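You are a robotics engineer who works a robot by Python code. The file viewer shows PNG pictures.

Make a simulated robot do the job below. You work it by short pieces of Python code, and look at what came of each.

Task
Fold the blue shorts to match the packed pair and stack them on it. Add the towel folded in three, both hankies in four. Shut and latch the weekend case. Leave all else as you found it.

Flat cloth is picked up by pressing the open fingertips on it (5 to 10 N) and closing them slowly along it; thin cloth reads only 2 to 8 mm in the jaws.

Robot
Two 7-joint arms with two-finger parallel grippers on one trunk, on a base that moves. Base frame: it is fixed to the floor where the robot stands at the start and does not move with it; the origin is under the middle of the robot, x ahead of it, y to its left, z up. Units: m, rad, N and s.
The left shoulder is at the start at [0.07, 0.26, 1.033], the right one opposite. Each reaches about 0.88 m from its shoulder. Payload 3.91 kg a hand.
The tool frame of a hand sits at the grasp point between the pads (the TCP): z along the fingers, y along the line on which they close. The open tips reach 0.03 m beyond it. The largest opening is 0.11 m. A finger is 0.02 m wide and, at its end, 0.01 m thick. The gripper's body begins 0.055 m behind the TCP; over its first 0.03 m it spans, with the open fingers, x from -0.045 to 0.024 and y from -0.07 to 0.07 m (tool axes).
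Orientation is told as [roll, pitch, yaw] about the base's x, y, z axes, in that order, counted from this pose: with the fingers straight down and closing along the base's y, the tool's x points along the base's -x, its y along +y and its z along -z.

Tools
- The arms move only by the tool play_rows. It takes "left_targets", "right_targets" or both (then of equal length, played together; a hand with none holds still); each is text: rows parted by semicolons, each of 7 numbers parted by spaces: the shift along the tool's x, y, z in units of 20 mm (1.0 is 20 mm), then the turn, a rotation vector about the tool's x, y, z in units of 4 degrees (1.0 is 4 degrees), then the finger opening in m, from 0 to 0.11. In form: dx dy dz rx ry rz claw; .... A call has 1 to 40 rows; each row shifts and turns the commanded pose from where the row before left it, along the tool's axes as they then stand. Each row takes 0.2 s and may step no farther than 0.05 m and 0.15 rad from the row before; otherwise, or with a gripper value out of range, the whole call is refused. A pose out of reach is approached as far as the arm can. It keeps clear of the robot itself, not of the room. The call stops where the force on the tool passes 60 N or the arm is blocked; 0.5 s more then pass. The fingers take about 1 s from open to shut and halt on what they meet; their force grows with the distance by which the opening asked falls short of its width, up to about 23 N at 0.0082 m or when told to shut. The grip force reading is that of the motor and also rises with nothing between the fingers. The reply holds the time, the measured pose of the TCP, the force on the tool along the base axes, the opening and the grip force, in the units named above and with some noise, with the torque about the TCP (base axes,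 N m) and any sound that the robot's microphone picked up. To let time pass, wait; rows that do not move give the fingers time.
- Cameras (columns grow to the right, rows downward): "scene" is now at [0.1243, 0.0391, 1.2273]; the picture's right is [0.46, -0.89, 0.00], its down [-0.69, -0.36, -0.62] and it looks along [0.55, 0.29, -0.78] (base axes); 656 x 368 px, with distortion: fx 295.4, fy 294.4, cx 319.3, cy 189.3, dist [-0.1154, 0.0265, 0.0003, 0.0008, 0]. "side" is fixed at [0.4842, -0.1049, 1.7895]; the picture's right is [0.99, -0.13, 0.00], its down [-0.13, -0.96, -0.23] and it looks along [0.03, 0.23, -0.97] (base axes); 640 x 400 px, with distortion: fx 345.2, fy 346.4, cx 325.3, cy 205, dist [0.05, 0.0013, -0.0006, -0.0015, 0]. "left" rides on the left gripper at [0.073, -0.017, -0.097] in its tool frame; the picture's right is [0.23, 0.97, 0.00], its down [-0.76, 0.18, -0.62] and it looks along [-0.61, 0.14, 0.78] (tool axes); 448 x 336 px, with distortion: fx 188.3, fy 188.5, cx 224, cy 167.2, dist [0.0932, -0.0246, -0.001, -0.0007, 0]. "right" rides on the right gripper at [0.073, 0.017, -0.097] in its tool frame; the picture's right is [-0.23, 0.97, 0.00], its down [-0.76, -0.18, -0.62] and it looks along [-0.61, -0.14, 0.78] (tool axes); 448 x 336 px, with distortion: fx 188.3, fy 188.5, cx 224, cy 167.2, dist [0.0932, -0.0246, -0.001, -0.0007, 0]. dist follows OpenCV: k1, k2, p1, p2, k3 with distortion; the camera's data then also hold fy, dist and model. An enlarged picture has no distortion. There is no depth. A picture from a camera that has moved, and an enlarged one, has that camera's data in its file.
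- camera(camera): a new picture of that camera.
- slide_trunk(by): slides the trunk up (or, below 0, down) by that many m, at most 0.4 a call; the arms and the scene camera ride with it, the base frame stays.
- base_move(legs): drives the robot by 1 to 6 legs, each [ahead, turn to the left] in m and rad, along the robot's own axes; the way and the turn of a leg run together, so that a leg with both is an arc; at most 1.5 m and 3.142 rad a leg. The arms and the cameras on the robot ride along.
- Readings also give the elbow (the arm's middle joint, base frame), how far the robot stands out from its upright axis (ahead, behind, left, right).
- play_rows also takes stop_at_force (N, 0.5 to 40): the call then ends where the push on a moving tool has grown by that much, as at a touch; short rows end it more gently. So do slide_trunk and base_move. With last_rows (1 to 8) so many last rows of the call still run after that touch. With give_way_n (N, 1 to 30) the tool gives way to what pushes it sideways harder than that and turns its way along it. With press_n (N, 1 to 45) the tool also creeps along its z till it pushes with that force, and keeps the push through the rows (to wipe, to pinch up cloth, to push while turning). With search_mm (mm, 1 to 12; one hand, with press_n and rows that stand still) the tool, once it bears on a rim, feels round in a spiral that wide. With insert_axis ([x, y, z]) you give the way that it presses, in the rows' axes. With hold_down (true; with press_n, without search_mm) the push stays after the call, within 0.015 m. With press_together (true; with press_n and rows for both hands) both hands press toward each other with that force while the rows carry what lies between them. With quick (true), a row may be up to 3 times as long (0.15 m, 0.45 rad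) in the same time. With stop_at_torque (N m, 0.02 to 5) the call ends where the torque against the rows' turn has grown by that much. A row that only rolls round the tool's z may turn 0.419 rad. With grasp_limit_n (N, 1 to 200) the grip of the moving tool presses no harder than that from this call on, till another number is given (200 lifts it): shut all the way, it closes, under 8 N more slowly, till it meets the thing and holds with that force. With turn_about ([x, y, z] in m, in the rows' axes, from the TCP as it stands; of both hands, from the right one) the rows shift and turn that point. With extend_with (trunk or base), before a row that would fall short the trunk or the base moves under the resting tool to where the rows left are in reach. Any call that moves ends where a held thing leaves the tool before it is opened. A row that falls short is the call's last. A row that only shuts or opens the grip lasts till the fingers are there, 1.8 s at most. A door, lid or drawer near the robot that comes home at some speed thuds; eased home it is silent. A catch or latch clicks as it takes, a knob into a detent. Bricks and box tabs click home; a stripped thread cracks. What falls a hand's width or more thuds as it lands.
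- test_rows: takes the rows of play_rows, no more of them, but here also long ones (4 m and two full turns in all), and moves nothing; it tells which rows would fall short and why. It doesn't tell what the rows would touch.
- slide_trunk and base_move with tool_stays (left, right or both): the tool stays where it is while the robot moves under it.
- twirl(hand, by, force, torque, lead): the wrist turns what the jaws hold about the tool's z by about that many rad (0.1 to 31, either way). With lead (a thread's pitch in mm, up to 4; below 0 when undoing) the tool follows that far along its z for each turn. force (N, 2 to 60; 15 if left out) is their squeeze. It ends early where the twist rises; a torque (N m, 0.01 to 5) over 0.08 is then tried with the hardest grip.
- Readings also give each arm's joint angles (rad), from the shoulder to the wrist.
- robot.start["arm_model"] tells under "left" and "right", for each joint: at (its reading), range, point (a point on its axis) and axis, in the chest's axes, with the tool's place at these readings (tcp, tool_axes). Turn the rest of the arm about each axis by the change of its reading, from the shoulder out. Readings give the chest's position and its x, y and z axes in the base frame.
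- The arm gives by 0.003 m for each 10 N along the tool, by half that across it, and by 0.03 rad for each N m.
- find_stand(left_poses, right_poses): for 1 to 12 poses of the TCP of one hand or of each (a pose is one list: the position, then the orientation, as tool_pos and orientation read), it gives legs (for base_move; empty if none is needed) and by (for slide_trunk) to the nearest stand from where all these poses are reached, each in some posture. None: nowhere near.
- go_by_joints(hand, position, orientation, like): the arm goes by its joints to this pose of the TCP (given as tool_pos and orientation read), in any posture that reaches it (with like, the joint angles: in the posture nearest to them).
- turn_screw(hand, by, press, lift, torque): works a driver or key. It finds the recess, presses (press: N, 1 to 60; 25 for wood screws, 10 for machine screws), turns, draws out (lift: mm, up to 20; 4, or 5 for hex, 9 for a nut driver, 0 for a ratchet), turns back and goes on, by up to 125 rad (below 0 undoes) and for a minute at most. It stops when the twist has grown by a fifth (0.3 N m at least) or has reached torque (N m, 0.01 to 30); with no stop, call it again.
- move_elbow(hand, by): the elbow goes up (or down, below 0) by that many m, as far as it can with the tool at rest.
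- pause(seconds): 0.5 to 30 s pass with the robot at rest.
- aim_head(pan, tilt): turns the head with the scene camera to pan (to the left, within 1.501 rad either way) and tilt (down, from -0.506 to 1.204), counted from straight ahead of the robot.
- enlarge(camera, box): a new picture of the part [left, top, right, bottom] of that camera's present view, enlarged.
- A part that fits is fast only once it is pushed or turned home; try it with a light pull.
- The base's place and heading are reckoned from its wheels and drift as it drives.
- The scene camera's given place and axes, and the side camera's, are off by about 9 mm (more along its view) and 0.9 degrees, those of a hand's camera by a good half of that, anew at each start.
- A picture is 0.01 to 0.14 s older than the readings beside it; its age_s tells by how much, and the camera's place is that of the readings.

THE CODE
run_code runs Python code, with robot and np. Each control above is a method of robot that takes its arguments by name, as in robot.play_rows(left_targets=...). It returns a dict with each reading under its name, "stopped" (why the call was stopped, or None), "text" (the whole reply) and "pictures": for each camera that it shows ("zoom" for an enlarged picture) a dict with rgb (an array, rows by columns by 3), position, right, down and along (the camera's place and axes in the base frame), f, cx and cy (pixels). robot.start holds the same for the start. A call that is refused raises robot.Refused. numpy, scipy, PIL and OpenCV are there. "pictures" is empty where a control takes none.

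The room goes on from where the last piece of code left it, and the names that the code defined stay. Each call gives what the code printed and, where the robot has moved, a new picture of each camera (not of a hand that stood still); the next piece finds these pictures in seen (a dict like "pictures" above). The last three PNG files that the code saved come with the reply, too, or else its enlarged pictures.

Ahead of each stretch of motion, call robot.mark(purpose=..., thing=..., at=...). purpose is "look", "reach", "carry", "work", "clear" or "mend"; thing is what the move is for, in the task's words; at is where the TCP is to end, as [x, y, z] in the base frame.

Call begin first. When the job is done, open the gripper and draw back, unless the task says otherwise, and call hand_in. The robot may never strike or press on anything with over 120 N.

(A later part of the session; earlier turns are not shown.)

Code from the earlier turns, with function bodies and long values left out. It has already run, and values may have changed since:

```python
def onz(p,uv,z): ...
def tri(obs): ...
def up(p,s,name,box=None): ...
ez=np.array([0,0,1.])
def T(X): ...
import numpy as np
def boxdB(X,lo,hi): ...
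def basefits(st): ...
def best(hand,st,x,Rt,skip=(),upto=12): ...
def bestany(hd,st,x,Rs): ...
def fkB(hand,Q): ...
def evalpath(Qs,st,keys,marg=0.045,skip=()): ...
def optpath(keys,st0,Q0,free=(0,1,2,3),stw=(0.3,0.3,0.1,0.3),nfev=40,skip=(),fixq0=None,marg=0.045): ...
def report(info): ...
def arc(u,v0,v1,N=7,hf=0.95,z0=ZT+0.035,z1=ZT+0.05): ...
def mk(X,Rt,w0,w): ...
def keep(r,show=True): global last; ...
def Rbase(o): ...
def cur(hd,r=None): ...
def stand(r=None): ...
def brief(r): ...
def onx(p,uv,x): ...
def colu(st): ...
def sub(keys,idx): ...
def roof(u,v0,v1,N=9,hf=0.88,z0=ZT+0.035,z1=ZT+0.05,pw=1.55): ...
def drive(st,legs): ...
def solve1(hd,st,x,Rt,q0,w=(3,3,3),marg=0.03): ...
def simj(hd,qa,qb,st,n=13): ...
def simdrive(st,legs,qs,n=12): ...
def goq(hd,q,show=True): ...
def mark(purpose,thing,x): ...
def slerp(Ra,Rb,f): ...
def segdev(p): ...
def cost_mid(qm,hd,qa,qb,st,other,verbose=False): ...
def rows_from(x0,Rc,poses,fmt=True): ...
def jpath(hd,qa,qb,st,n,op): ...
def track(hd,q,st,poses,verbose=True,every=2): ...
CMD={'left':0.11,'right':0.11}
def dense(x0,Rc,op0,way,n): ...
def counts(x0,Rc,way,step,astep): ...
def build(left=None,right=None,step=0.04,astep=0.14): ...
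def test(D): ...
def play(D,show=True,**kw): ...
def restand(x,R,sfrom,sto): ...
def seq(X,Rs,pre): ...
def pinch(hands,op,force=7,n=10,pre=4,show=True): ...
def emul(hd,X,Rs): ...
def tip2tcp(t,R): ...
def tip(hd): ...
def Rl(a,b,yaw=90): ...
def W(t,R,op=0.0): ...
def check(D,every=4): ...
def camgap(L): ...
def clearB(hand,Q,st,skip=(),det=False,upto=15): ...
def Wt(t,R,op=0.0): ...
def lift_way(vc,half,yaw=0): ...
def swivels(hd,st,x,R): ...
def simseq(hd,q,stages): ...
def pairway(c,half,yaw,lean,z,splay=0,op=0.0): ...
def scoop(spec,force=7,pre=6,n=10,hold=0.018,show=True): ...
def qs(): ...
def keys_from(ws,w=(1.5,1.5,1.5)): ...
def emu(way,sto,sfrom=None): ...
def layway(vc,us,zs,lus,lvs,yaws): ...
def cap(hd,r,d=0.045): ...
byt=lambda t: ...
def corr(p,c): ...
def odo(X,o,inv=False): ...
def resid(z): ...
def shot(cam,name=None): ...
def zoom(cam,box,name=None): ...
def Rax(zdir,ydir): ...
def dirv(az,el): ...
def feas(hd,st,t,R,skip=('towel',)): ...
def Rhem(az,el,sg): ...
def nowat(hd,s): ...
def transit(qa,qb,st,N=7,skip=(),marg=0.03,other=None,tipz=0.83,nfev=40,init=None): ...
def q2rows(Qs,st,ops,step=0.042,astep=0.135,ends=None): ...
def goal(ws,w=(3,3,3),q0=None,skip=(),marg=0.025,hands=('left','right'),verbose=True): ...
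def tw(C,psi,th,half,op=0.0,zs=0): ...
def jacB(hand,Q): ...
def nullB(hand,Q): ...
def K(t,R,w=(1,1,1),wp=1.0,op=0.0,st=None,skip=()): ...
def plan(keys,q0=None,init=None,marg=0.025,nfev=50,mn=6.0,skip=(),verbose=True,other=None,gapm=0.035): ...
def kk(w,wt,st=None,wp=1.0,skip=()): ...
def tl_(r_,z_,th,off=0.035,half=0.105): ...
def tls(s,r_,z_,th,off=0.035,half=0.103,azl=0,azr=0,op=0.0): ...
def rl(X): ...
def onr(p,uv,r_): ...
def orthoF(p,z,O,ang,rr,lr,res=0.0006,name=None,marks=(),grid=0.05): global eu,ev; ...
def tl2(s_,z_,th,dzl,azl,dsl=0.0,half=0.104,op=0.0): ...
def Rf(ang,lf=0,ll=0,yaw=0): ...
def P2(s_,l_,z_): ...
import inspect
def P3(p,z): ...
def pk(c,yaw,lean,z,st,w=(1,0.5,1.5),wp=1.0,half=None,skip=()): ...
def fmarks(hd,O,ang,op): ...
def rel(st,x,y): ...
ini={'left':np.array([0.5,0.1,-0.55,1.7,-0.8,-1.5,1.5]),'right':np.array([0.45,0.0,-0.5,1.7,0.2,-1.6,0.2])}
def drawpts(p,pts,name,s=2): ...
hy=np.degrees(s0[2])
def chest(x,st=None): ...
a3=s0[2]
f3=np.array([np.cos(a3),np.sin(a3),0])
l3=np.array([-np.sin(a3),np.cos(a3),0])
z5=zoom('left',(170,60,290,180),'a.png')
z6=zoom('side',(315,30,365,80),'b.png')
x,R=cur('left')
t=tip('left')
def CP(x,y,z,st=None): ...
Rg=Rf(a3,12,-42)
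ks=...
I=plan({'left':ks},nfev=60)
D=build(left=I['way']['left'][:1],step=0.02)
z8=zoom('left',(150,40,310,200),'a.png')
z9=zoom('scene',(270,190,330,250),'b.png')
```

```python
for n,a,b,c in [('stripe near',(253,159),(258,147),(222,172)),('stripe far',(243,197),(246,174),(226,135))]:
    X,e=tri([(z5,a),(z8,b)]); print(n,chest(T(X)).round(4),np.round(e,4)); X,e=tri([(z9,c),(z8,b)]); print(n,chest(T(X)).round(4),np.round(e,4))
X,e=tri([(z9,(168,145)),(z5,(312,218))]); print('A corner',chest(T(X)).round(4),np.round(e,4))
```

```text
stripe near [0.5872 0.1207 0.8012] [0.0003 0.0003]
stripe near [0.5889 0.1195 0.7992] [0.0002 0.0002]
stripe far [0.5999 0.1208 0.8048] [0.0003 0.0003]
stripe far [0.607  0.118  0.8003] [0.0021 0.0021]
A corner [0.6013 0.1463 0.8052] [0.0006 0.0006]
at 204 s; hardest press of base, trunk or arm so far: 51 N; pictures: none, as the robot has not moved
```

```python
Rg=Rf(a3,8,0); op=0.036
w=[W(CP(0.593,0.092,0.835),Rg,op),W(CP(0.594,0.092,0.793),Rg,op)]
D=build(left=w[:1],step=0.02)
if check(build(left=w,step=0.02),3):
    mark('mend','towel',w[-1][0]); play(D)
    play(build(left=w[1:],step=0.01),stop_at_force=3)
    pa=shot('left'); up(pa,2,'a.png')
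```

```text
9 every row is in reach
l 0 [0.764 0.41  0.859] e0.000 [ 0.49  0.03  0.2   0.98 -1.23 -0.96  1.02] elb [0.43 0.41 1.06] self 0.075 cam 0.086
l 3 [0.781 0.384 0.862] e0.000 [ 0.52 -0.02 -0.1   1.09 -0.97 -1.27  1.08] elb [0.45 0.38 1.07] self 0.064 cam 0.076
l 6 [0.793 0.366 0.851] e0.000 [ 0.6  -0.04 -0.4   0.97 -0.74 -1.35  1.11] elb [0.48 0.38 1.09] self 0.069 cam 0.073
l 8 [0.794 0.367 0.823] e0.000 [ 0.63 -0.03 -0.49  0.85 -0.65 -1.24  1.08] elb [0.48 0.38 1.09] self 0.072 cam 0.078
gap 0.053
t 205.7 stopped: None stand [0.293 0.041 0.422 1.382]
  l [0.7931 0.3657 0.8648] lean [7. 3.] yaw24 open 0.0373 grip 0.0 F [ 0.1  0.1 -0.3] q [ 0.6  -0.05 -0.36  1.01 -0.79 -1.41  1.13] self 0.067
  r [0.8747 0.1805 0.8406] lean [13. 10.] yaw25 open 0.0138 grip 20.6 F [0.1 0.4 0.2] q [ 0.38 -0.12 -0.26  1.2   0.09 -1.32  0.19] self 0.027
   > left joints allow a turn about the tool's z of: [5.934, -2.793]
   > hardest press of base, trunk or arm so far: 51 N
t 208.1 stopped: None stand [0.293 0.041 0.422 1.382]
  l [0.7934 0.3674 0.8228] lean [7. 3.] yaw24 open 0.0362 grip 0.0 F [ 0.1 -0.1  1.6] q [ 0.62 -0.03 -0.48  0.86 -0.66 -1.24  1.08] self 0.072
  r [0.8745 0.1807 0.8407] lean [13. 10.] yaw25 open 0.0138 grip 19.3 F [-0.1  0.4 -0.1] q [ 0.38 -0.12 -0.26  1.2   0.09 -1.32  0.19] self 0.027
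   > left joints allow a turn about the tool's z of: [5.76, -2.094]
   > hardest press of base, trunk or arm so far: 51 N
at 208 s; hardest press of base, trunk or arm so far: 51 N; pictures: scene, left, side, a.png
```

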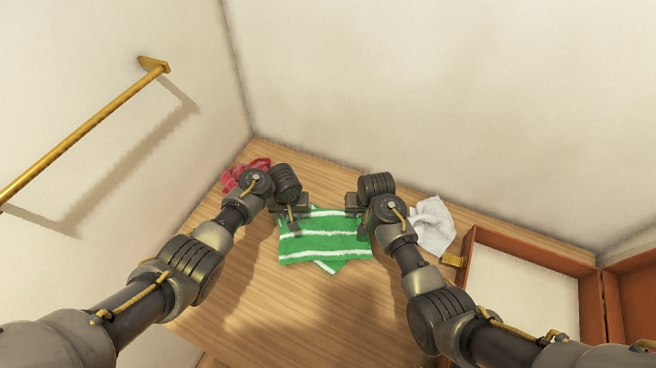

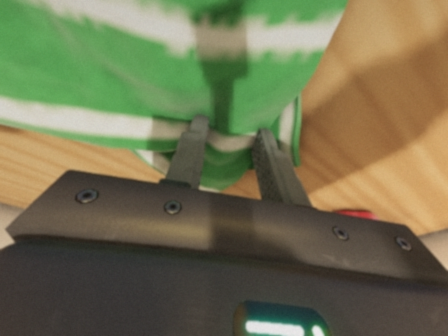

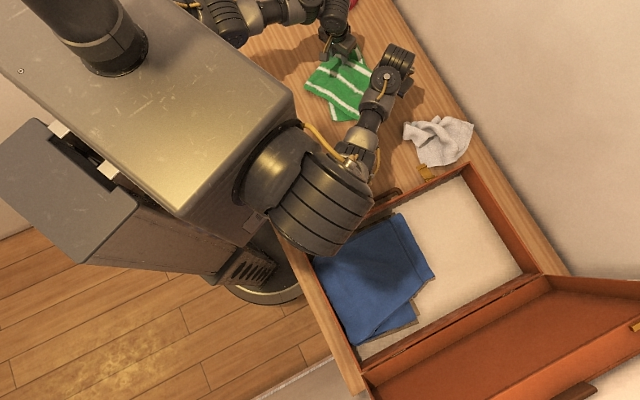

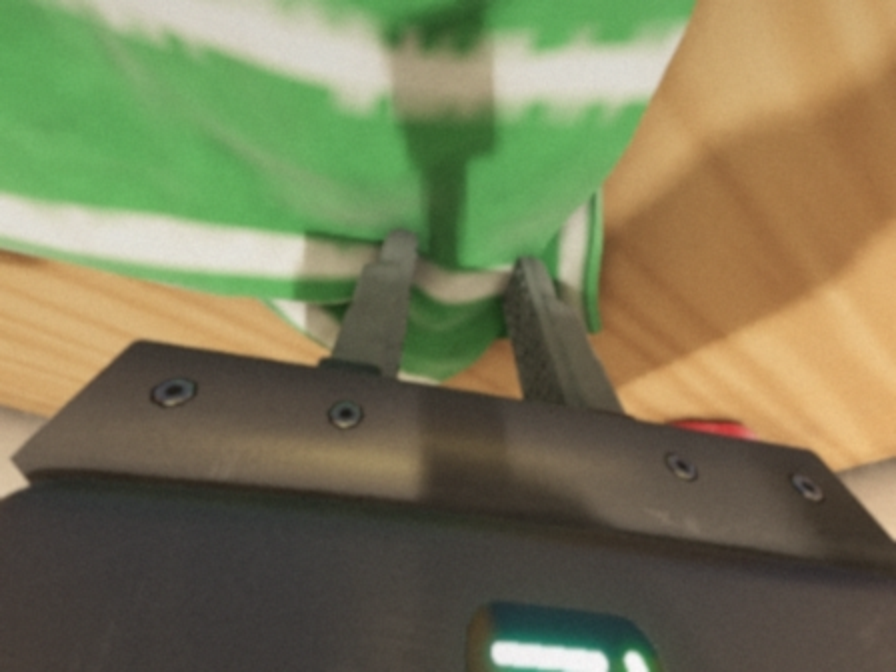

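```python
x,R=cur('left')
D={'left':[(x,R,o) for o in (0.030,0.024,0.018,0.0,0.0)]}
play(D)
pa=shot('left'); up(pa,2,'a.png')
```

```text
t 210.0 stopped: None stand [0.293 0.041 0.422 1.382]
  l [0.7943 0.3658 0.8232] lean [8. 3.] yaw24 open 0.0085 grip 23.0 F [ 1.6 -4.   2.4] q [ 0.62 -0.03 -0.48  0.86 -0.66 -1.23  1.08] self 0.072
  r [0.8739 0.1821 0.8408] lean [12. 11.] yaw25 open 0.0141 grip 20.4 F [-2.   5.  -0.9] q [ 0.38 -0.13 -0.25  1.2   0.09 -1.32  0.19] self 0.026
   > left joints allow a turn about the tool's z of: [5.76, -2.094]
   > hardest press of base, trunk or arm so far: 51 N
at 210 s; hardest press of base, trunk or arm so far: 51 N; pictures: scene, left, side, a.png
```

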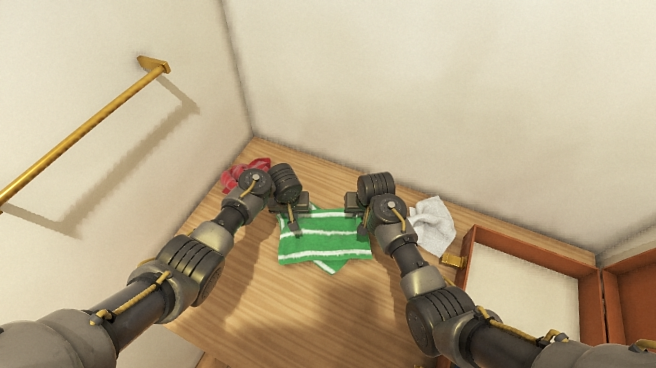

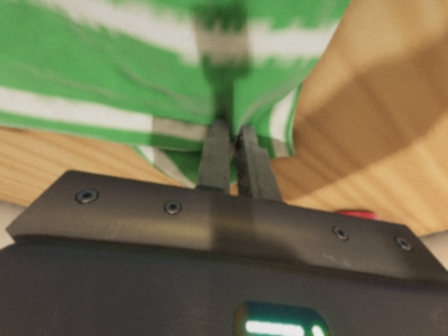

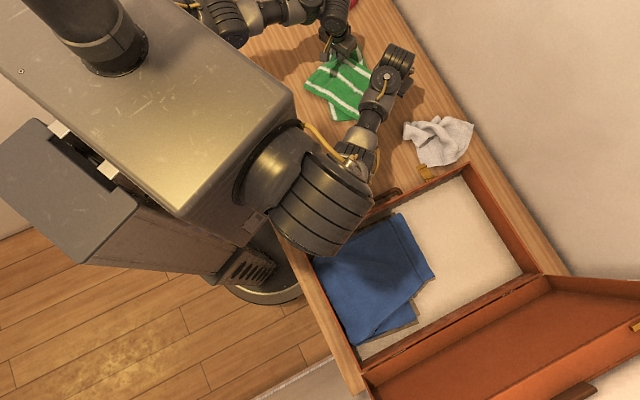

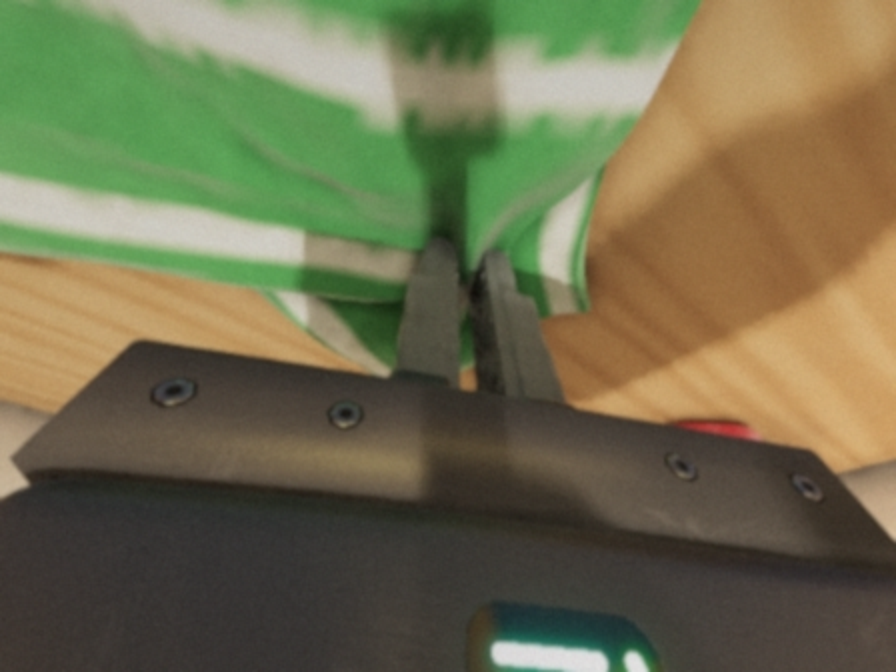

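```python
s0=stand(); tl,tr=tip('left'),tip('right'); print(chest(tl),chest(tr),np.linalg.norm(tl-tr))
hfT=np.linalg.norm(tl-tr)/2-0.004
s1=np.array([s0[0],s0[1],-0.50,s0[3]]); h1=np.degrees(s1[2])
ks=[pk(rel(s0,0.585,-0.01),hy,18,0.87,s0),pk(rel(s0,0.57,-0.01),hy,35,1.0,s0),pk(rel(s0,0.58,0.0),hy,60,1.195,s0,wp=(0.3,0.3,1)),pk(rel(s1,0.58,0.0),h1,60,1.195,s1,wp=(0.3,0.3,1)),
    pk((0.75,-0.295),-3,60,1.18,s1),pk((0.735,-0.298),0,60,1.10,s1),pk((0.81,-0.298),0,62,1.02,s1),pk((0.89,-0.298),0,65,0.945,s1),pk((0.82,-0.298),0,50,0.87,s1),pk((0.755,-0.298),0,32,0.815,s1)]
I=plan({'left':[k[0] for k in ks],'right':[k[1] for k in ks]},init=ini,nfev=80)
```

```text
[0.5943 0.0907 0.7935] [ 0.5955 -0.1069  0.812 ] 0.19842861098562717
cost 0.544
l 0 [0.792 0.358 0.87 ] az  18 el -64 dev [-1. -8.  0.] q [ 0.45  0.12 -0.6   1.45 -0.6  -1.32  1.21] table 0.167 self0.074 cam0.079 gap0.056
l 1 [0.778 0.352 1.   ] az  20 el -46 dev [-1. -9.  0.] q [ 0.5   0.28 -0.8   1.93 -0.48 -1.5   1.35] rail 0.165 self0.107 cam0.077 gap0.062
l 2 [0.784 0.366 1.195] az  20 el -24 dev [ 0. -6. -0.] q [ 0.72  0.33 -0.81  2.25 -0.51 -1.7   1.41] rail 0.113 self0.134 cam0.070 gap0.066
l 3 [ 0.848 -0.153  1.195] az -31 el -24 dev [-1. -6. -0.] q [ 0.74  0.32 -0.84  2.24 -0.53 -1.73  1.44] wallB 0.237 self0.133 cam0.070 gap0.064
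l 4 [ 0.755 -0.2    1.18 ] az -38 el -29 dev [26.  4. -0.] q [ 0.7   0.13 -0.94  2.26 -0.49 -1.86  1.64] lid 0.274 self0.097 cam0.073 gap0.076
l 5 [ 0.735 -0.203  1.1  ] az -34 el -37 dev [23. 12. -1.] q [ 0.64  0.12 -1.04  2.14 -0.51 -1.86  1.84] case 0.243 self0.089 cam0.080 gap0.069
l 6 [ 0.81  -0.203  1.02 ] az -11 el -36 dev [ 5.  9. -0.] q [ 0.8   0.12 -1.26  1.72 -0.54 -1.86  2.13] case 0.153 self0.104 cam0.090 gap0.035
l 7 [ 0.89  -0.203  0.945] az  -5 el -36 dev [ 1. 11.  0.] q [ 0.93  0.12 -1.47  1.35 -0.49 -1.55  2.27] case 0.077 self0.116 cam0.107 gap0.035
l 8 [ 0.82  -0.203  0.87 ] az  -5 el -48 dev [-0.  8.  0.] q [ 0.78  0.06 -1.38  1.29 -0.5  -1.5   2.26] case 0.033 self0.091 cam0.108 gap0.035
l 9 [ 0.755 -0.203  0.815] az -12 el -66 dev [ 1.  8. -0.] q [ 0.59  0.01 -1.08  1.24 -0.63 -1.38  2.16] case 0.024 self0.064 cam0.110 gap0.038
r 0 [0.87  0.185 0.87 ] az  48 el -72 dev [-3.  1. -0.] q [ 0.33 -0.14 -0.2   1.45  0.06 -1.48  0.16] wallB 0.149 self0.019 cam0.029 gap0.056
r 1 [0.856 0.179 1.   ] az  43 el -61 dev [-5.  7. -0.] q [ 0.3  -0.1  -0.28  1.89  0.06 -1.69  0.19] case 0.153 self0.023 cam0.015 gap0.062
r 2 [0.862 0.192 1.195] az  38 el -37 dev [-8.  8. -0.] q [ 0.5  -0.03 -0.4   2.22  0.01 -1.8   0.36] case 0.185 self0.056 cam0.014 gap0.066
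r 3 [ 0.757 -0.321  1.195] az -14 el -37 dev [-8.  8. -1.] q [ 0.5  -0.04 -0.39  2.23  0.01 -1.78  0.34] lid 0.111 self0.054 cam0.014 gap0.064
r 4 [ 0.745 -0.39   1.18 ] az -16 el -33 dev [14.  3.  1.] q [ 0.39 -0.12 -0.14  2.22  0.11 -1.63 -0.25] lid 0.046 self0.031 cam0.014 gap0.076
r 5 [ 0.735 -0.393  1.1  ] az -15 el -43 dev [15. 14.  0.] q [ 0.32 -0.13 -0.1   2.11  0.11 -1.64 -0.37] lid 0.037 self0.022 cam0.014 gap0.069
r 6 [ 0.81  -0.393  1.02 ] az -15 el -44 dev [14. 17. -1.] q [ 0.35 -0.17 -0.11  1.74  0.1  -1.31 -0.37] lid 0.036 self0.018 cam0.039 gap0.035
r 7 [ 0.89  -0.393  0.945] az  -6 el -38 dev [ 8. 13. -1.] q [ 0.46 -0.25  0.15  1.25 -0.21 -0.87 -0.37] lid 0.024 self0.025 cam0.071 gap0.035
r 8 [ 0.82  -0.393  0.87 ] az  -6 el -51 dev [ 7. 11. -1.] q [ 0.37 -0.2   0.1   1.29 -0.16 -1.02 -0.4 ] lid 0.023 self0.018 cam0.060 gap0.035
r 9 [ 0.755 -0.393  0.815] az  -9 el -67 dev [ 7. 10. -1.] q [ 0.34 -0.12 -0.04  1.26 -0.04 -1.22 -0.39] lid 0.023 self0.028 cam0.046 gap0.038
at 210 s; hardest press of base, trunk or arm so far: 51 N; pictures: none, as the robot has not moved
```

```python
src=inspect.getsource(plan).replace('0.018-sf','SELF-sf'); SELF=0.036; exec(src); PLANSRC=src
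ks=[pk(rel(s0,0.585,-0.01),hy,18,0.87,s0),pk(rel(s0,0.57,-0.01),hy,35,1.0,s0),pk(rel(s0,0.58,0.0),hy,60,1.195,s0,wp=(0.3,0.3,1)),pk(rel(s1,0.58,0.0),h1,60,1.195,s1,wp=(0.3,0.3,1)),
    pk((0.755,-0.29),-8,60,1.18,s1),pk((0.735,-0.295),-4,60,1.10,s1),pk((0.81,-0.295),-2,62,1.02,s1),pk((0.89,-0.295),-2,65,0.945,s1),pk((0.82,-0.295),-2,50,0.87,s1),pk((0.755,-0.295),-2,32,0.815,s1)]
I=plan({'left':[k[0] for k in ks],'right':[k[1] for k in ks]},init={k:I[k]['Q'] for k in ('left','right')},nfev=80,mn=10)
D=build(left=I['way']['left'][:3],right=I['way']['right'][:3],step=0.03); check(D,3)
```

```text
cost 0.357
l 0 [0.792 0.358 0.87 ] az  18 el -64 dev [-1. -7. -0.] q [ 0.45  0.12 -0.6   1.45 -0.6  -1.32  1.21] table 0.167 self0.074 cam0.079 gap0.043
l 1 [0.778 0.352 1.   ] az  20 el -46 dev [-1. -8.  0.] q [ 0.49  0.28 -0.79  1.93 -0.49 -1.5   1.35] rail 0.166 self0.106 cam0.077 gap0.055
l 2 [0.784 0.366 1.195] az  20 el -24 dev [ 0. -6. -0.] q [ 0.72  0.32 -0.81  2.25 -0.52 -1.7   1.41] rail 0.115 self0.133 cam0.070 gap0.061
l 3 [ 0.848 -0.153  1.195] az -31 el -24 dev [-1. -6. -0.] q [ 0.74  0.31 -0.83  2.24 -0.54 -1.73  1.44] wallB 0.237 self0.133 cam0.070 gap0.057
l 4 [ 0.768 -0.196  1.18 ] az -36 el -28 dev [21.  2. -0.] q [ 0.71  0.15 -0.93  2.25 -0.52 -1.86  1.63] lid 0.275 self0.102 cam0.072 gap0.075
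l 5 [ 0.742 -0.2    1.1  ] az -33 el -36 dev [19. 10. -1.] q [ 0.66  0.14 -1.05  2.14 -0.54 -1.86  1.84] case 0.238 self0.093 cam0.080 gap0.082
l 6 [ 0.813 -0.2    1.02 ] az -10 el -36 dev [3. 8. 0.] q [ 0.8   0.12 -1.25  1.72 -0.56 -1.86  2.12] case 0.152 self0.105 cam0.090 gap0.048
l 7 [ 0.893 -0.2    0.945] az  -5 el -36 dev [-1. 11.  0.] q [ 0.93  0.13 -1.45  1.35 -0.51 -1.55  2.26] case 0.077 self0.117 cam0.107 gap0.038
l 8 [ 0.823 -0.2    0.87 ] az  -6 el -48 dev [-1.  8.  0.] q [ 0.78  0.08 -1.38  1.3  -0.52 -1.48  2.25] case 0.034 self0.094 cam0.109 gap0.038
l 9 [ 0.758 -0.2    0.815] az -14 el -66 dev [ 1.  8. -0.] q [ 0.6   0.03 -1.08  1.25 -0.66 -1.36  2.15] case 0.024 self0.067 cam0.111 gap0.038
r 0 [0.87  0.185 0.87 ] az  27 el -72 dev [ 3. -0. -1.] q [ 0.37 -0.05 -0.43  1.44  0.18 -1.49  0.25] wallB 0.157 self0.035 cam0.031 gap0.043
r 1 [0.856 0.179 1.   ] az  36 el -60 dev [-2.  5. -0.] q [ 0.34  0.01 -0.47  1.89  0.2  -1.68  0.28] case 0.145 self0.046 cam0.018 gap0.055
r 2 [0.861 0.192 1.195] az  35 el -36 dev [-5.  7. -0.] q [ 0.59  0.12 -0.6   2.22  0.13 -1.79  0.5 ] case 0.191 self0.089 cam0.020 gap0.061
r 3 [ 0.757 -0.321  1.195] az -18 el -31 dev [-5.  1. -0.] q [ 0.59  0.22 -0.69  2.25  0.05 -1.68  0.68] lid 0.060 self0.106 cam0.036 gap0.057
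r 4 [ 0.742 -0.384  1.18 ] az -14 el -15 dev [  9. -15.   0.] q [ 0.38  0.46 -0.58  2.26  0.04 -1.13  0.58] lid 0.051 self0.138 cam0.065 gap0.075
r 5 [ 0.728 -0.39   1.1  ] az  -6 el -18 dev [  5. -12.  -0.] q [ 0.3   0.61 -0.6   2.14 -0.13 -0.82  0.79] lid 0.029 self0.167 cam0.088 gap0.082
r 6 [ 0.807 -0.39   1.02 ] az  -3 el -23 dev [ 4. -5.  0.] q [ 0.42  0.46 -0.67  1.75 -0.17 -0.63  0.73] lid 0.024 self0.139 cam0.095 gap0.048
r 7 [ 0.887 -0.39   0.945] az  -3 el -31 dev [5. 5. 0.] q [ 0.59  0.27 -0.74  1.27 -0.21 -0.52  0.68] lid 0.024 self0.113 cam0.098 gap0.038
r 8 [ 0.817 -0.39   0.87 ] az  -4 el -46 dev [ 5.  6. -0.] q [ 0.53  0.32 -0.73  1.3  -0.4  -0.69  0.77] lid 0.024 self0.117 cam0.093 gap0.038
r 9 [ 0.752 -0.39   0.815] az -11 el -67 dev [ 8.  9. -0.] q [ 0.56  0.27 -0.66  1.2  -0.76 -0.96  0.91] case 0.023 self0.111 cam0.085 gap0.038
15 every row is in reach
l 0 [0.789 0.362 0.848] e0.000 [ 0.54  0.02 -0.5   1.1  -0.69 -1.28  1.15] elb [0.45 0.39 1.07] self 0.068 cam 0.078
l 3 [0.776 0.353 0.922] e0.000 [ 0.45  0.15 -0.62  1.56 -0.62 -1.36  1.26] elb [0.4  0.42 1.05] self 0.079 cam 0.079
l 6 [0.763 0.347 0.997] e0.000 [ 0.47  0.24 -0.73  1.85 -0.55 -1.46  1.34] elb [0.39 0.45 1.06] cam 0.078 self 0.097
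l 9 [0.759 0.348 1.075] e0.000 [ 0.55  0.3  -0.8   2.04 -0.53 -1.56  1.4 ] elb [0.41 0.48 1.08] cam 0.076 self 0.114
l 12 [0.758 0.353 1.154] e0.000 [ 0.64  0.31 -0.8   2.18 -0.54 -1.65  1.42] elb [0.43 0.49 1.1 ] cam 0.073 self 0.124
l 14 [0.758 0.356 1.207] e0.000 [ 0.71  0.31 -0.78  2.25 -0.55 -1.7   1.41] elb [0.45 0.5  1.12] cam 0.070 rail 0.119
r 0 [0.87  0.181 0.86 ] e0.000 [ 0.37 -0.11 -0.31  1.28  0.12 -1.38  0.2 ] elb [ 0.59 -0.05  1.04] self 0.027 cam 0.038
r 3 [0.858 0.178 0.924] e0.000 [ 0.35 -0.04 -0.44  1.54  0.19 -1.54  0.25] elb [ 0.59 -0.08  1.04] cam 0.028 self 0.037
r 6 [0.848 0.172 1.   ] e0.000 [ 0.34  0.   -0.47  1.81  0.2  -1.65  0.26] elb [ 0.6  -0.09  1.03] cam 0.020 self 0.044
r 9 [0.843 0.172 1.079] e0.000 [ 0.4   0.06 -0.53  2.01  0.2  -1.72  0.34] elb [ 0.62 -0.1   1.04] cam 0.018 self 0.059
r 12 [0.842 0.176 1.159] e0.000 [ 0.5   0.11 -0.59  2.15  0.17 -1.77  0.44] elb [ 0.66 -0.11  1.06] cam 0.019 self 0.078
r 14 [0.842 0.178 1.213] e0.000 [ 0.59  0.13 -0.61  2.22  0.14 -1.79  0.5 ] elb [ 0.69 -0.1   1.08] cam 0.020 self 0.090
gap 0.043
at 210 s; hardest press of base, trunk or arm so far: 51 N; pictures: scene, side
```

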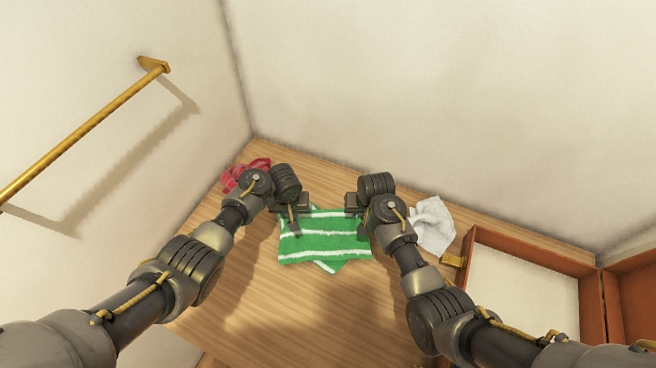

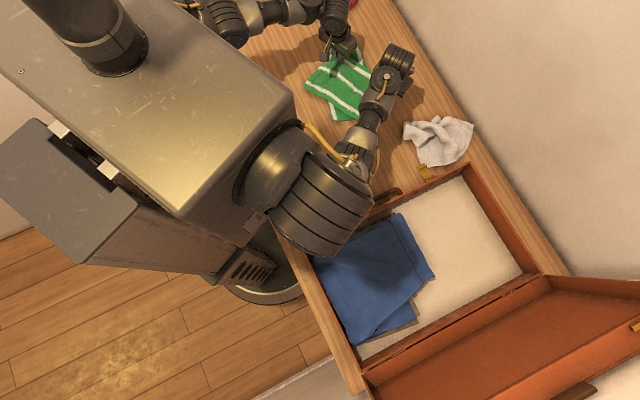

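```python
mark('carry','towel',(I['way']['left'][2][0]+I['way']['right'][2][0])/2); play(D)
z1=zoom('scene',(220,100,420,290),'a.png'); z2=zoom('side',(270,0,450,140),'b.png')
```

```text
t 213.4 stopped: None stand [0.293 0.041 0.422 1.382]
  l [0.7596 0.3548 1.2062] lean [64. 38.] yaw22 open 0.008 grip 23.0 F [-0.3 -0.1 -0.4] q [ 0.71  0.3  -0.79  2.24 -0.56 -1.71  1.41] cam 0.070
  r [0.8424 0.18   1.213 ] lean [48. 37.] yaw30 open 0.0138 grip 20.4 F [ 0.2  0.7 -0.5] q [ 0.6   0.13 -0.62  2.22  0.12 -1.8   0.51] cam 0.020
   > left joints allow a turn about the tool's z of: [4.363, -1.571]
   > right joints allow a turn about the tool's z of: [2.443, -0.349]
   > hardest press of base, trunk or arm so far: 51 N
at 214 s; hardest press of base, trunk or arm so far: 51 N; pictures: scene, right, left, side, a.png, b.png
```

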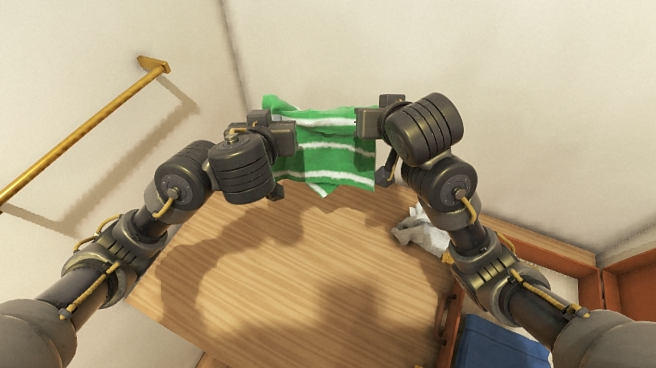

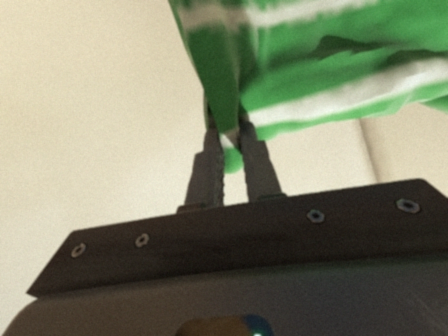

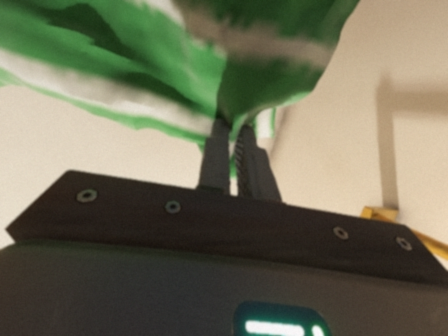

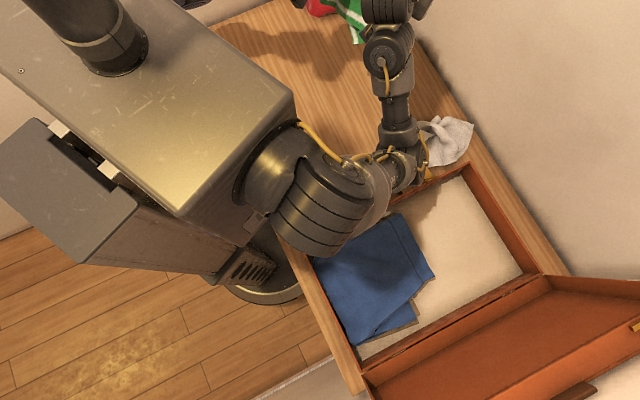

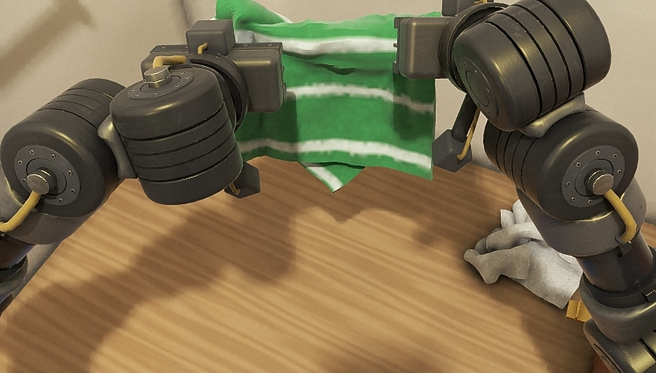

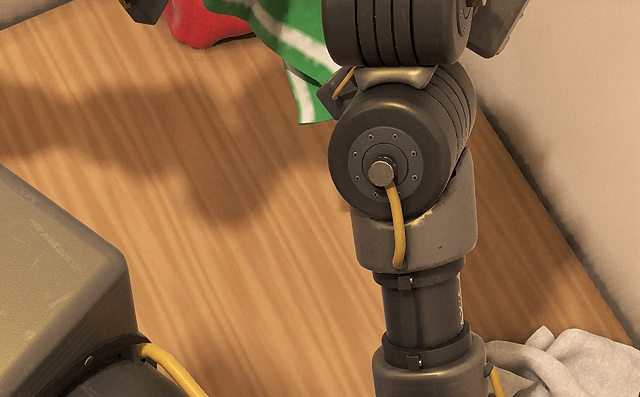

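```python
ks=[pk(rel(s0,0.52,-0.01),hy,42,1.07,s0),pk(rel(s0,0.48,-0.015),hy,26,0.965,s0),pk(rel(s0,0.495,-0.015),hy,20,0.91,s0),pk(rel(s0,0.55,-0.015),hy,14,0.85,s0),pk(rel(s0,0.605,-0.015),hy,10,0.803,s0,w=(3,1,3))]
I=plan({'left':[k[0] for k in ks],'right':[k[1] for k in ks]},init=ini,nfev=60)
D=build(left=I['way']['left'],right=I['way']['right'],step=0.03)
if check(D,4):
    mark('mend','towel',(I['way']['left'][-1][0]+I['way']['right'][-1][0])/2); play(D)
    z1=zoom('scene',(240,160,400,290),'b.png'); orthoF(z1,0.786,CP(0,0,0),a3,(0.36,0.70),(-0.22,0.2),0.0005,'a.png')
```

```text
cost 0.059
l 0 [0.733 0.332 1.07 ] az  20 el -43 dev [-1. -5. -0.] q [ 0.42  0.22 -0.72  2.21 -0.4  -1.75  1.16] rail 0.187 self0.089 cam0.056 gap0.052
l 1 [0.698 0.311 0.965] az  19 el -60 dev [-1. -4. -0.] q [ 0.22  0.12 -0.62  2.06 -0.32 -1.71  0.96] rail 0.214 self0.064 cam0.048 gap0.047
l 2 [0.712 0.317 0.91 ] az  17 el -67 dev [-1. -3. -0.] q [ 0.2   0.03 -0.5   1.85 -0.31 -1.64  0.82] table 0.214 self0.047 cam0.045 gap0.046
l 3 [0.762 0.34  0.85 ] az  13 el -73 dev [-1. -2. -0.] q [ 0.32 -0.04 -0.4   1.46 -0.33 -1.48  0.74] table 0.157 self0.036 cam0.050 gap0.043
l 4 [0.812 0.362 0.803] az   6 el -77 dev [ 0. -2. -0.] q [ 0.51 -0.09 -0.35  1.   -0.32 -1.27  0.67] table 0.111 self0.050 cam0.060 gap0.050
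r 0 [0.811 0.158 1.07 ] az  33 el -52 dev [-2.  4. -0.] q [ 0.39  0.18 -0.68  2.21  0.14 -1.82  0.58] case 0.149 self0.081 cam0.022 gap0.052
r 1 [0.776 0.137 0.965] az  32 el -64 dev [0. 0. 0.] q [ 0.22  0.17 -0.66  2.08  0.19 -1.76  0.51] case 0.126 self0.073 cam0.023 gap0.047
r 2 [0.79  0.143 0.91 ] az  32 el -68 dev [ 1. -1.  0.] q [ 0.19  0.09 -0.57  1.88  0.2  -1.65  0.4 ] case 0.121 self0.058 cam0.025 gap0.046
r 3 [0.84  0.166 0.85 ] az  29 el -72 dev [ 2. -4. -0.] q [ 0.27 -0.02 -0.44  1.52  0.15 -1.48  0.3 ] case 0.137 self0.036 cam0.033 gap0.043
r 4 [0.89  0.188 0.803] az  42 el -78 dev [ 0. -1.  0.] q [ 0.46 -0.14 -0.22  1.05  0.04 -1.33  0.22] table 0.111 self0.036 cam0.042 gap0.050
17 every row is in reach
l 0 [0.75  0.349 1.183] e0.000 [ 0.65  0.28 -0.77  2.24 -0.52 -1.72  1.35] elb [0.44 0.48 1.1 ] cam 0.066 self 0.120
l 4 [0.712 0.324 1.091] e0.000 [ 0.42  0.22 -0.73  2.21 -0.4  -1.75  1.16] elb [0.38 0.44 1.05] cam 0.056 self 0.090
l 8 [0.684 0.306 0.991] e0.000 [ 0.22  0.13 -0.63  2.06 -0.3  -1.71  0.96] elb [0.34 0.38 1.02] cam 0.048 self 0.065
l 12 [0.736 0.33  0.898] e0.000 [ 0.27 -0.02 -0.43  1.6  -0.29 -1.54  0.73] elb [0.37 0.34 1.02] self 0.037 cam 0.046
l 16 [0.806 0.361 0.832] e0.000 [ 0.51 -0.09 -0.34  1.   -0.29 -1.28  0.64] elb [0.46 0.35 1.07] self 0.048 cam 0.058
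r 0 [0.833 0.174 1.189] e0.000 [ 0.56  0.14 -0.63  2.22  0.12 -1.81  0.53] elb [ 0.68 -0.11  1.08] cam 0.020 self 0.089
r 4 [0.795 0.148 1.093] e0.000 [ 0.39  0.18 -0.68  2.21  0.14 -1.82  0.58] elb [ 0.63 -0.15  1.04] cam 0.022 self 0.081
r 8 [0.765 0.13  0.992] e0.000 [ 0.22  0.17 -0.66  2.08  0.19 -1.76  0.51] elb [ 0.58 -0.16  1.02] cam 0.023 self 0.073
r 12 [0.815 0.153 0.898] e0.000 [ 0.24  0.01 -0.49  1.65  0.19 -1.54  0.31] elb [ 0.56 -0.11  1.02] cam 0.029 self 0.042
r 16 [0.886 0.184 0.832] e0.000 [ 0.46 -0.14 -0.22  1.06  0.07 -1.33  0.18] elb [ 0.61 -0.03  1.06] self 0.035 cam 0.041
gap 0.043
t 218.5 stopped: None stand [0.293 0.041 0.422 1.382]
  l [0.8054 0.3609 0.8322] lean [13.  1.] yaw24 open 0.0078 grip 22.0 F [ 0.6 -0.2  0.6] q [ 0.5  -0.09 -0.35  1.01 -0.26 -1.28  0.62] self 0.047
  r [0.8856 0.1853 0.832 ] lean [9. 8.] yaw24 open 0.0138 grip 19.6 F [ 0.2  0.6 -0.1] q [ 0.46 -0.14 -0.22  1.05  0.06 -1.32  0.19] self 0.034
   > left joints allow a turn about the tool's z of: [5.934, -1.047]
   > right joints allow a turn about the tool's z of: [0.349, -5.76]
   > hardest press of base, trunk or arm so far: 51 N
at 219 s; hardest press of base, trunk or arm so far: 51 N; pictures: scene, right, left, side, b.png, a.png
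```

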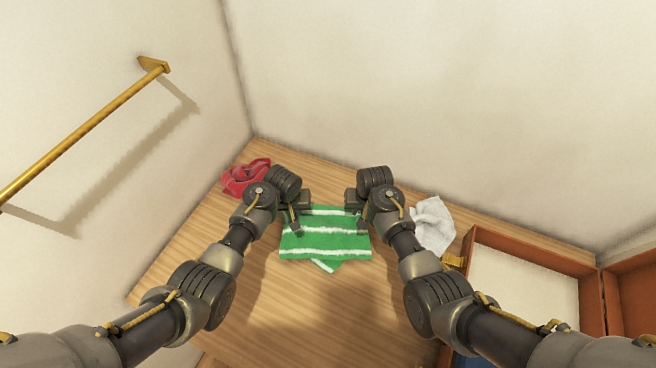

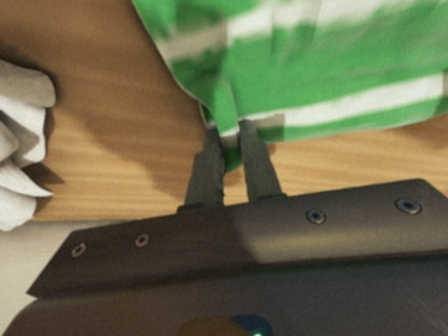

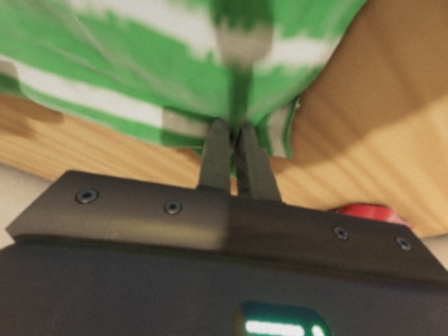

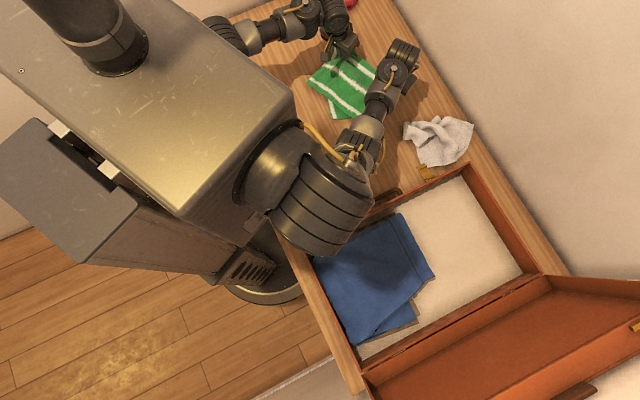

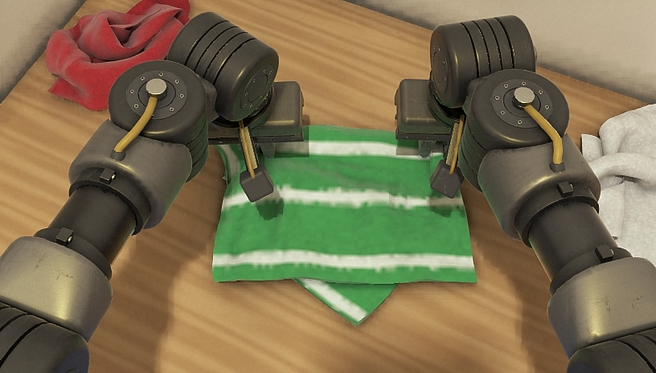

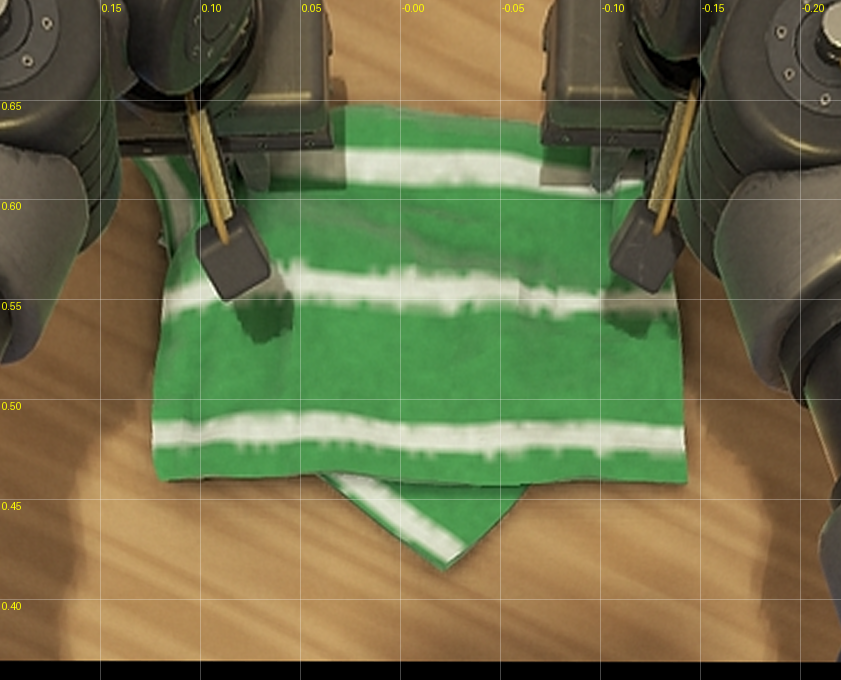

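```python
print(last['time'],stand().round(3),chest(tip('left')).round(3),chest(tip('right')).round(3),CMD)
tl,tr=tip('left'),tip('right'); Rl0,Rr0=cur('left')[1],cur('right')[1]; op=0.04
cl=CP(0.470,0.107,0.80); cr=CP(0.469,-0.129,0.80)
RL=Rf(a3,4,-6); RR=Rf(a3,4,6)
wl=[W(tl,Rl0,0.02),W(tl+l3*0.012,Rl0,op),W(tl+l3*0.02+ez*0.035,Rl0,op),W(P3(cl,0.835)+f3*0.03,RL,op),W(P3(cl,0.803),RL,op)]
wr=[W(tr,Rr0,0.025),W(tr-l3*0.012,Rr0,op),W(tr-l3*0.02+ez*0.035,Rr0,op),W(P3(cr,0.835)+f3*0.03,RR,op),W(P3(cr,0.803),RR,op)]
D=build(left=wl+[W(P3(cl,0.783)-l3*0.017,RL,0.01)],right=wr+[W(P3(cr,0.783)+l3*0.017,RR,0.01)],step=0.025); check(D,2)
```

```text
218.5 [0.293 0.041 0.422 1.382] [0.605 0.08  0.803] [ 0.606 -0.109  0.803] {'left': np.float64(0.0), 'right': np.float64(0.0)}
13 every row is in reach
l 0 [0.805 0.361 0.832] e0.000 [ 0.5  -0.09 -0.35  1.01 -0.27 -1.28  0.62] elb [0.46 0.35 1.07] self 0.047 cam 0.058
l 2 [0.799 0.376 0.85 ] e0.000 [ 0.48 -0.08 -0.29  1.1  -0.31 -1.35  0.61] elb [0.45 0.35 1.06] self 0.047 cam 0.053
l 4 [0.778 0.372 0.867] e0.000 [ 0.42 -0.09 -0.22  1.24 -0.36 -1.47  0.61] elb [0.43 0.34 1.05] self 0.038 cam 0.045
l 6 [0.74  0.359 0.866] e0.000 [ 0.33 -0.13 -0.15  1.38 -0.41 -1.58  0.58] elb [0.41 0.32 1.04] self 0.023 cam 0.038
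l 8 [0.702 0.346 0.865] e0.000 [ 0.24 -0.16 -0.08  1.49 -0.44 -1.67  0.55] elb [0.38 0.3  1.03] self 0.010 cam 0.030
l 10 [0.675 0.333 0.833] e0.000 [ 0.16 -0.13 -0.13  1.5  -0.44 -1.59  0.58] elb [0.35 0.3  1.02] self 0.018 cam 0.037
l 12 [0.682 0.318 0.813] e0.000 [ 0.18 -0.11 -0.22  1.42 -0.4  -1.52  0.63] elb [0.36 0.3  1.02] self 0.021 cam 0.043
r 0 [0.886 0.185 0.832] e0.000 [ 0.46 -0.14 -0.22  1.05  0.06 -1.32  0.19] elb [ 0.61 -0.03  1.06] self 0.035 cam 0.042
r 2 [0.892 0.171 0.849] e0.000 [ 0.44 -0.13 -0.19  1.14  0.05 -1.39  0.18] elb [ 0.61 -0.04  1.06] self 0.036 cam 0.037
r 4 [0.875 0.159 0.867] e0.000 [ 0.39 -0.12 -0.18  1.28  0.04 -1.5   0.17] elb [ 0.6  -0.05  1.05] cam 0.028 self 0.030
r 6 [0.838 0.141 0.866] e0.000 [ 0.3  -0.12 -0.18  1.42  0.04 -1.6   0.16] elb [ 0.57 -0.06  1.03] self 0.021 cam 0.021
r 8 [0.801 0.124 0.865] e0.000 [ 0.21 -0.13 -0.17  1.54  0.04 -1.68  0.15] elb [ 0.54 -0.07  1.02] cam 0.015 self 0.017
r 10 [0.773 0.112 0.833] e0.000 [ 0.13 -0.11 -0.19  1.55  0.04 -1.61  0.16] elb [ 0.51 -0.09  1.01] self 0.020 cam 0.020
r 12 [0.766 0.127 0.813] e0.000 [ 0.14 -0.12 -0.23  1.46  0.05 -1.53  0.19] elb [ 0.52 -0.09  1.02] self 0.018 cam 0.026
gap 0.048
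at 219 s; hardest press of base, trunk or arm so far: 51 N; pictures: scene, side
```

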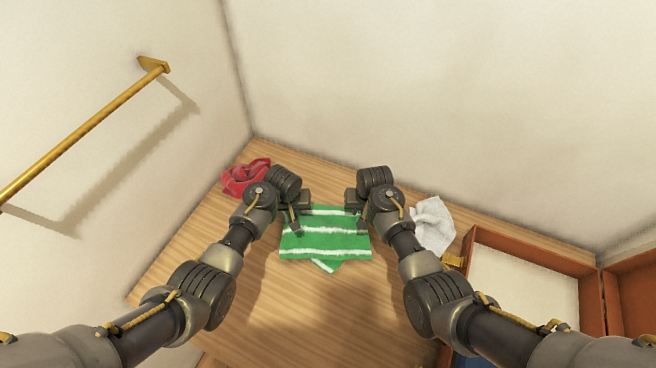

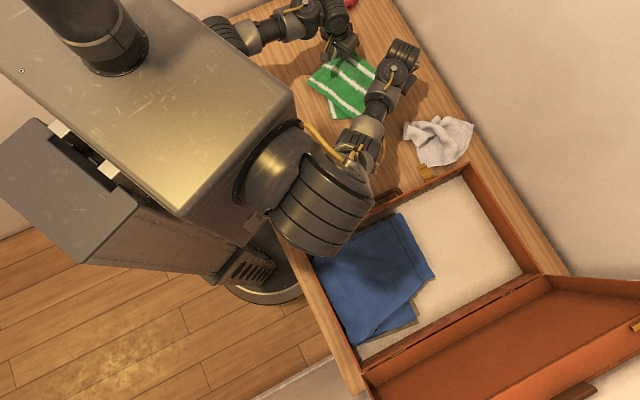

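```python
SELF=0.045
RL=Rf(a3,14,-6); RR=Rf(a3,14,6)
kl=[K(tl+l3*0.012,Rl0,5,op=op),K(tl+l3*0.02+ez*0.04,Rf(a3,16,-3),(1,0.5,1),op=op),K(P3(cl,0.838)+f3*0.05,RL,(1,0.3,1),op=op),K(P3(cl,0.803),RL,(8,3,8),op=op),K(P3(cl,0.784)-l3*0.017,RL,(8,3,8),op=0.01)]
kr=[K(tr-l3*0.012,Rr0,5,op=op),K(tr-l3*0.02+ez*0.04,Rf(a3,16,3),(1,0.5,1),op=op),K(P3(cr,0.838)+f3*0.05,RR,(1,0.3,1),op=op),K(P3(cr,0.803),RR,(8,3,8),op=op),K(P3(cr,0.784)+l3*0.017,RR,(8,3,8),op=0.01)]
I=plan({'left':kl,'right':kr},nfev=80,mn=20)
D=build(left=I['way']['left'],right=I['way']['right'],step=0.025); check(D,2)
```

```text
cost 0.150
l 0 [0.807 0.373 0.803] az   6 el -77 dev [-0. -0. -0.] q [ 0.49 -0.08 -0.32  1.03 -0.28 -1.28  0.62] table 0.110 self0.048 cam0.057 gap0.071
l 1 [0.804 0.38  0.843] az  13 el -72 dev [ 1. -2. -0.] q [ 0.43 -0.04 -0.35  1.27 -0.29 -1.36  0.64] table 0.149 self0.046 cam0.053 gap0.087
l 2 [0.724 0.352 0.838] az   9 el -70 dev [-1. -5.  0.] q [ 0.19  0.02 -0.36  1.6  -0.3  -1.42  0.67] table 0.142 self0.045 cam0.051 gap0.093
l 3 [0.678 0.331 0.803] az   2 el -74 dev [-0. -1.  0.] q [ 0.09  0.01 -0.33  1.62 -0.32 -1.42  0.66] table 0.108 self0.045 cam0.051 gap0.101
l 4 [0.685 0.316 0.784] az   1 el -75 dev [ 0. -0.  0.] q [ 0.12  0.01 -0.41  1.53 -0.27 -1.36  0.69] table 0.089 self0.045 cam0.055 gap0.068
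r 0 [0.896 0.179 0.803] az  41 el -80 dev [ 1.  2. -0.] q [ 0.48 -0.13 -0.2   1.03  0.05 -1.35  0.18] table 0.111 self0.039 cam0.040 gap0.071
r 1 [0.898 0.171 0.843] az  49 el -83 dev [ 0. 10. -2.] q [ 0.51 -0.13 -0.18  1.12  0.03 -1.53  0.16] wallB 0.105 self0.044 cam0.026 gap0.087
r 2 [0.82  0.136 0.838] az  29 el -72 dev [ 4. -4. -1.] q [ 0.18  0.02 -0.43  1.62  0.14 -1.47  0.29] case 0.121 self0.045 cam0.034 gap0.093
r 3 [0.774 0.116 0.803] az  40 el -72 dev [ 1. -3. -0.] q [ 0.03 -0.01 -0.35  1.67  0.1  -1.38  0.25] table 0.108 self0.042 cam0.039 gap0.101
r 4 [0.767 0.131 0.784] az  40 el -72 dev [ 1. -4. -0.] q [ 0.04 -0.01 -0.41  1.59  0.13 -1.31  0.28] table 0.089 self0.041 cam0.045 gap0.068
12 every row is in reach
l 0 [0.8   0.372 0.832] e0.000 [ 0.49 -0.08 -0.32  1.03 -0.28 -1.28  0.62] elb [0.45 0.35 1.06] self 0.048 cam 0.057
l 2 [0.795 0.378 0.871] e0.000 [ 0.43 -0.04 -0.35  1.27 -0.29 -1.36  0.64] elb [0.43 0.36 1.05] self 0.046 cam 0.053
l 4 [0.754 0.364 0.869] e0.000 [ 0.3  -0.01 -0.35  1.45 -0.3  -1.4   0.66] elb [0.39 0.35 1.03] self 0.041 cam 0.052
l 6 [0.714 0.35  0.866] e0.000 [ 0.19  0.02 -0.36  1.6  -0.3  -1.42  0.67] elb [0.34 0.34 1.02] self 0.045 cam 0.051
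l 8 [0.685 0.337 0.843] e0.000 [ 0.12  0.01 -0.34  1.61 -0.32 -1.42  0.67] elb [0.32 0.33 1.01] self 0.045 cam 0.051
l 10 [0.674 0.323 0.822] e0.000 [ 0.1   0.01 -0.37  1.57 -0.3  -1.39  0.68] elb [0.31 0.33 1.01] self 0.045 cam 0.053
l 11 [0.677 0.316 0.813] e0.000 [ 0.12  0.02 -0.41  1.53 -0.28 -1.36  0.7 ] elb [0.32 0.33 1.01] self 0.045 cam 0.056
r 0 [0.891 0.175 0.832] e0.000 [ 0.48 -0.13 -0.2   1.04  0.05 -1.35  0.18] elb [ 0.62 -0.03  1.06] self 0.039 cam 0.040
r 2 [0.896 0.169 0.872] e0.000 [ 0.51 -0.13 -0.18  1.12  0.03 -1.53  0.15] elb [ 0.63 -0.03  1.07] cam 0.026 self 0.044
r 4 [0.854 0.15  0.869] e0.000 [ 0.32 -0.08 -0.28  1.41  0.07 -1.52  0.21] elb [ 0.58 -0.07  1.03] cam 0.028 self 0.030
r 6 [0.811 0.131 0.866] e0.000 [ 0.18  0.02 -0.43  1.62  0.13 -1.47  0.29] elb [ 0.55 -0.12  1.01] cam 0.034 self 0.045
r 8 [0.782 0.117 0.843] e0.000 [ 0.08  0.01 -0.38  1.65  0.11 -1.41  0.27] elb [ 0.51 -0.13  1.01] cam 0.037 self 0.044
r 10 [0.763 0.117 0.822] e0.000 [ 0.03 -0.   -0.38  1.63  0.11 -1.35  0.27] elb [ 0.5  -0.14  1.01] cam 0.042 self 0.042
r 11 [0.76  0.125 0.812] e0.000 [ 0.04 -0.01 -0.41  1.59  0.13 -1.31  0.29] elb [ 0.5  -0.14  1.01] self 0.041 cam 0.045
gap 0.068
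at 219 s; hardest press of base, trunk or arm so far: 51 N; pictures: scene, side
```

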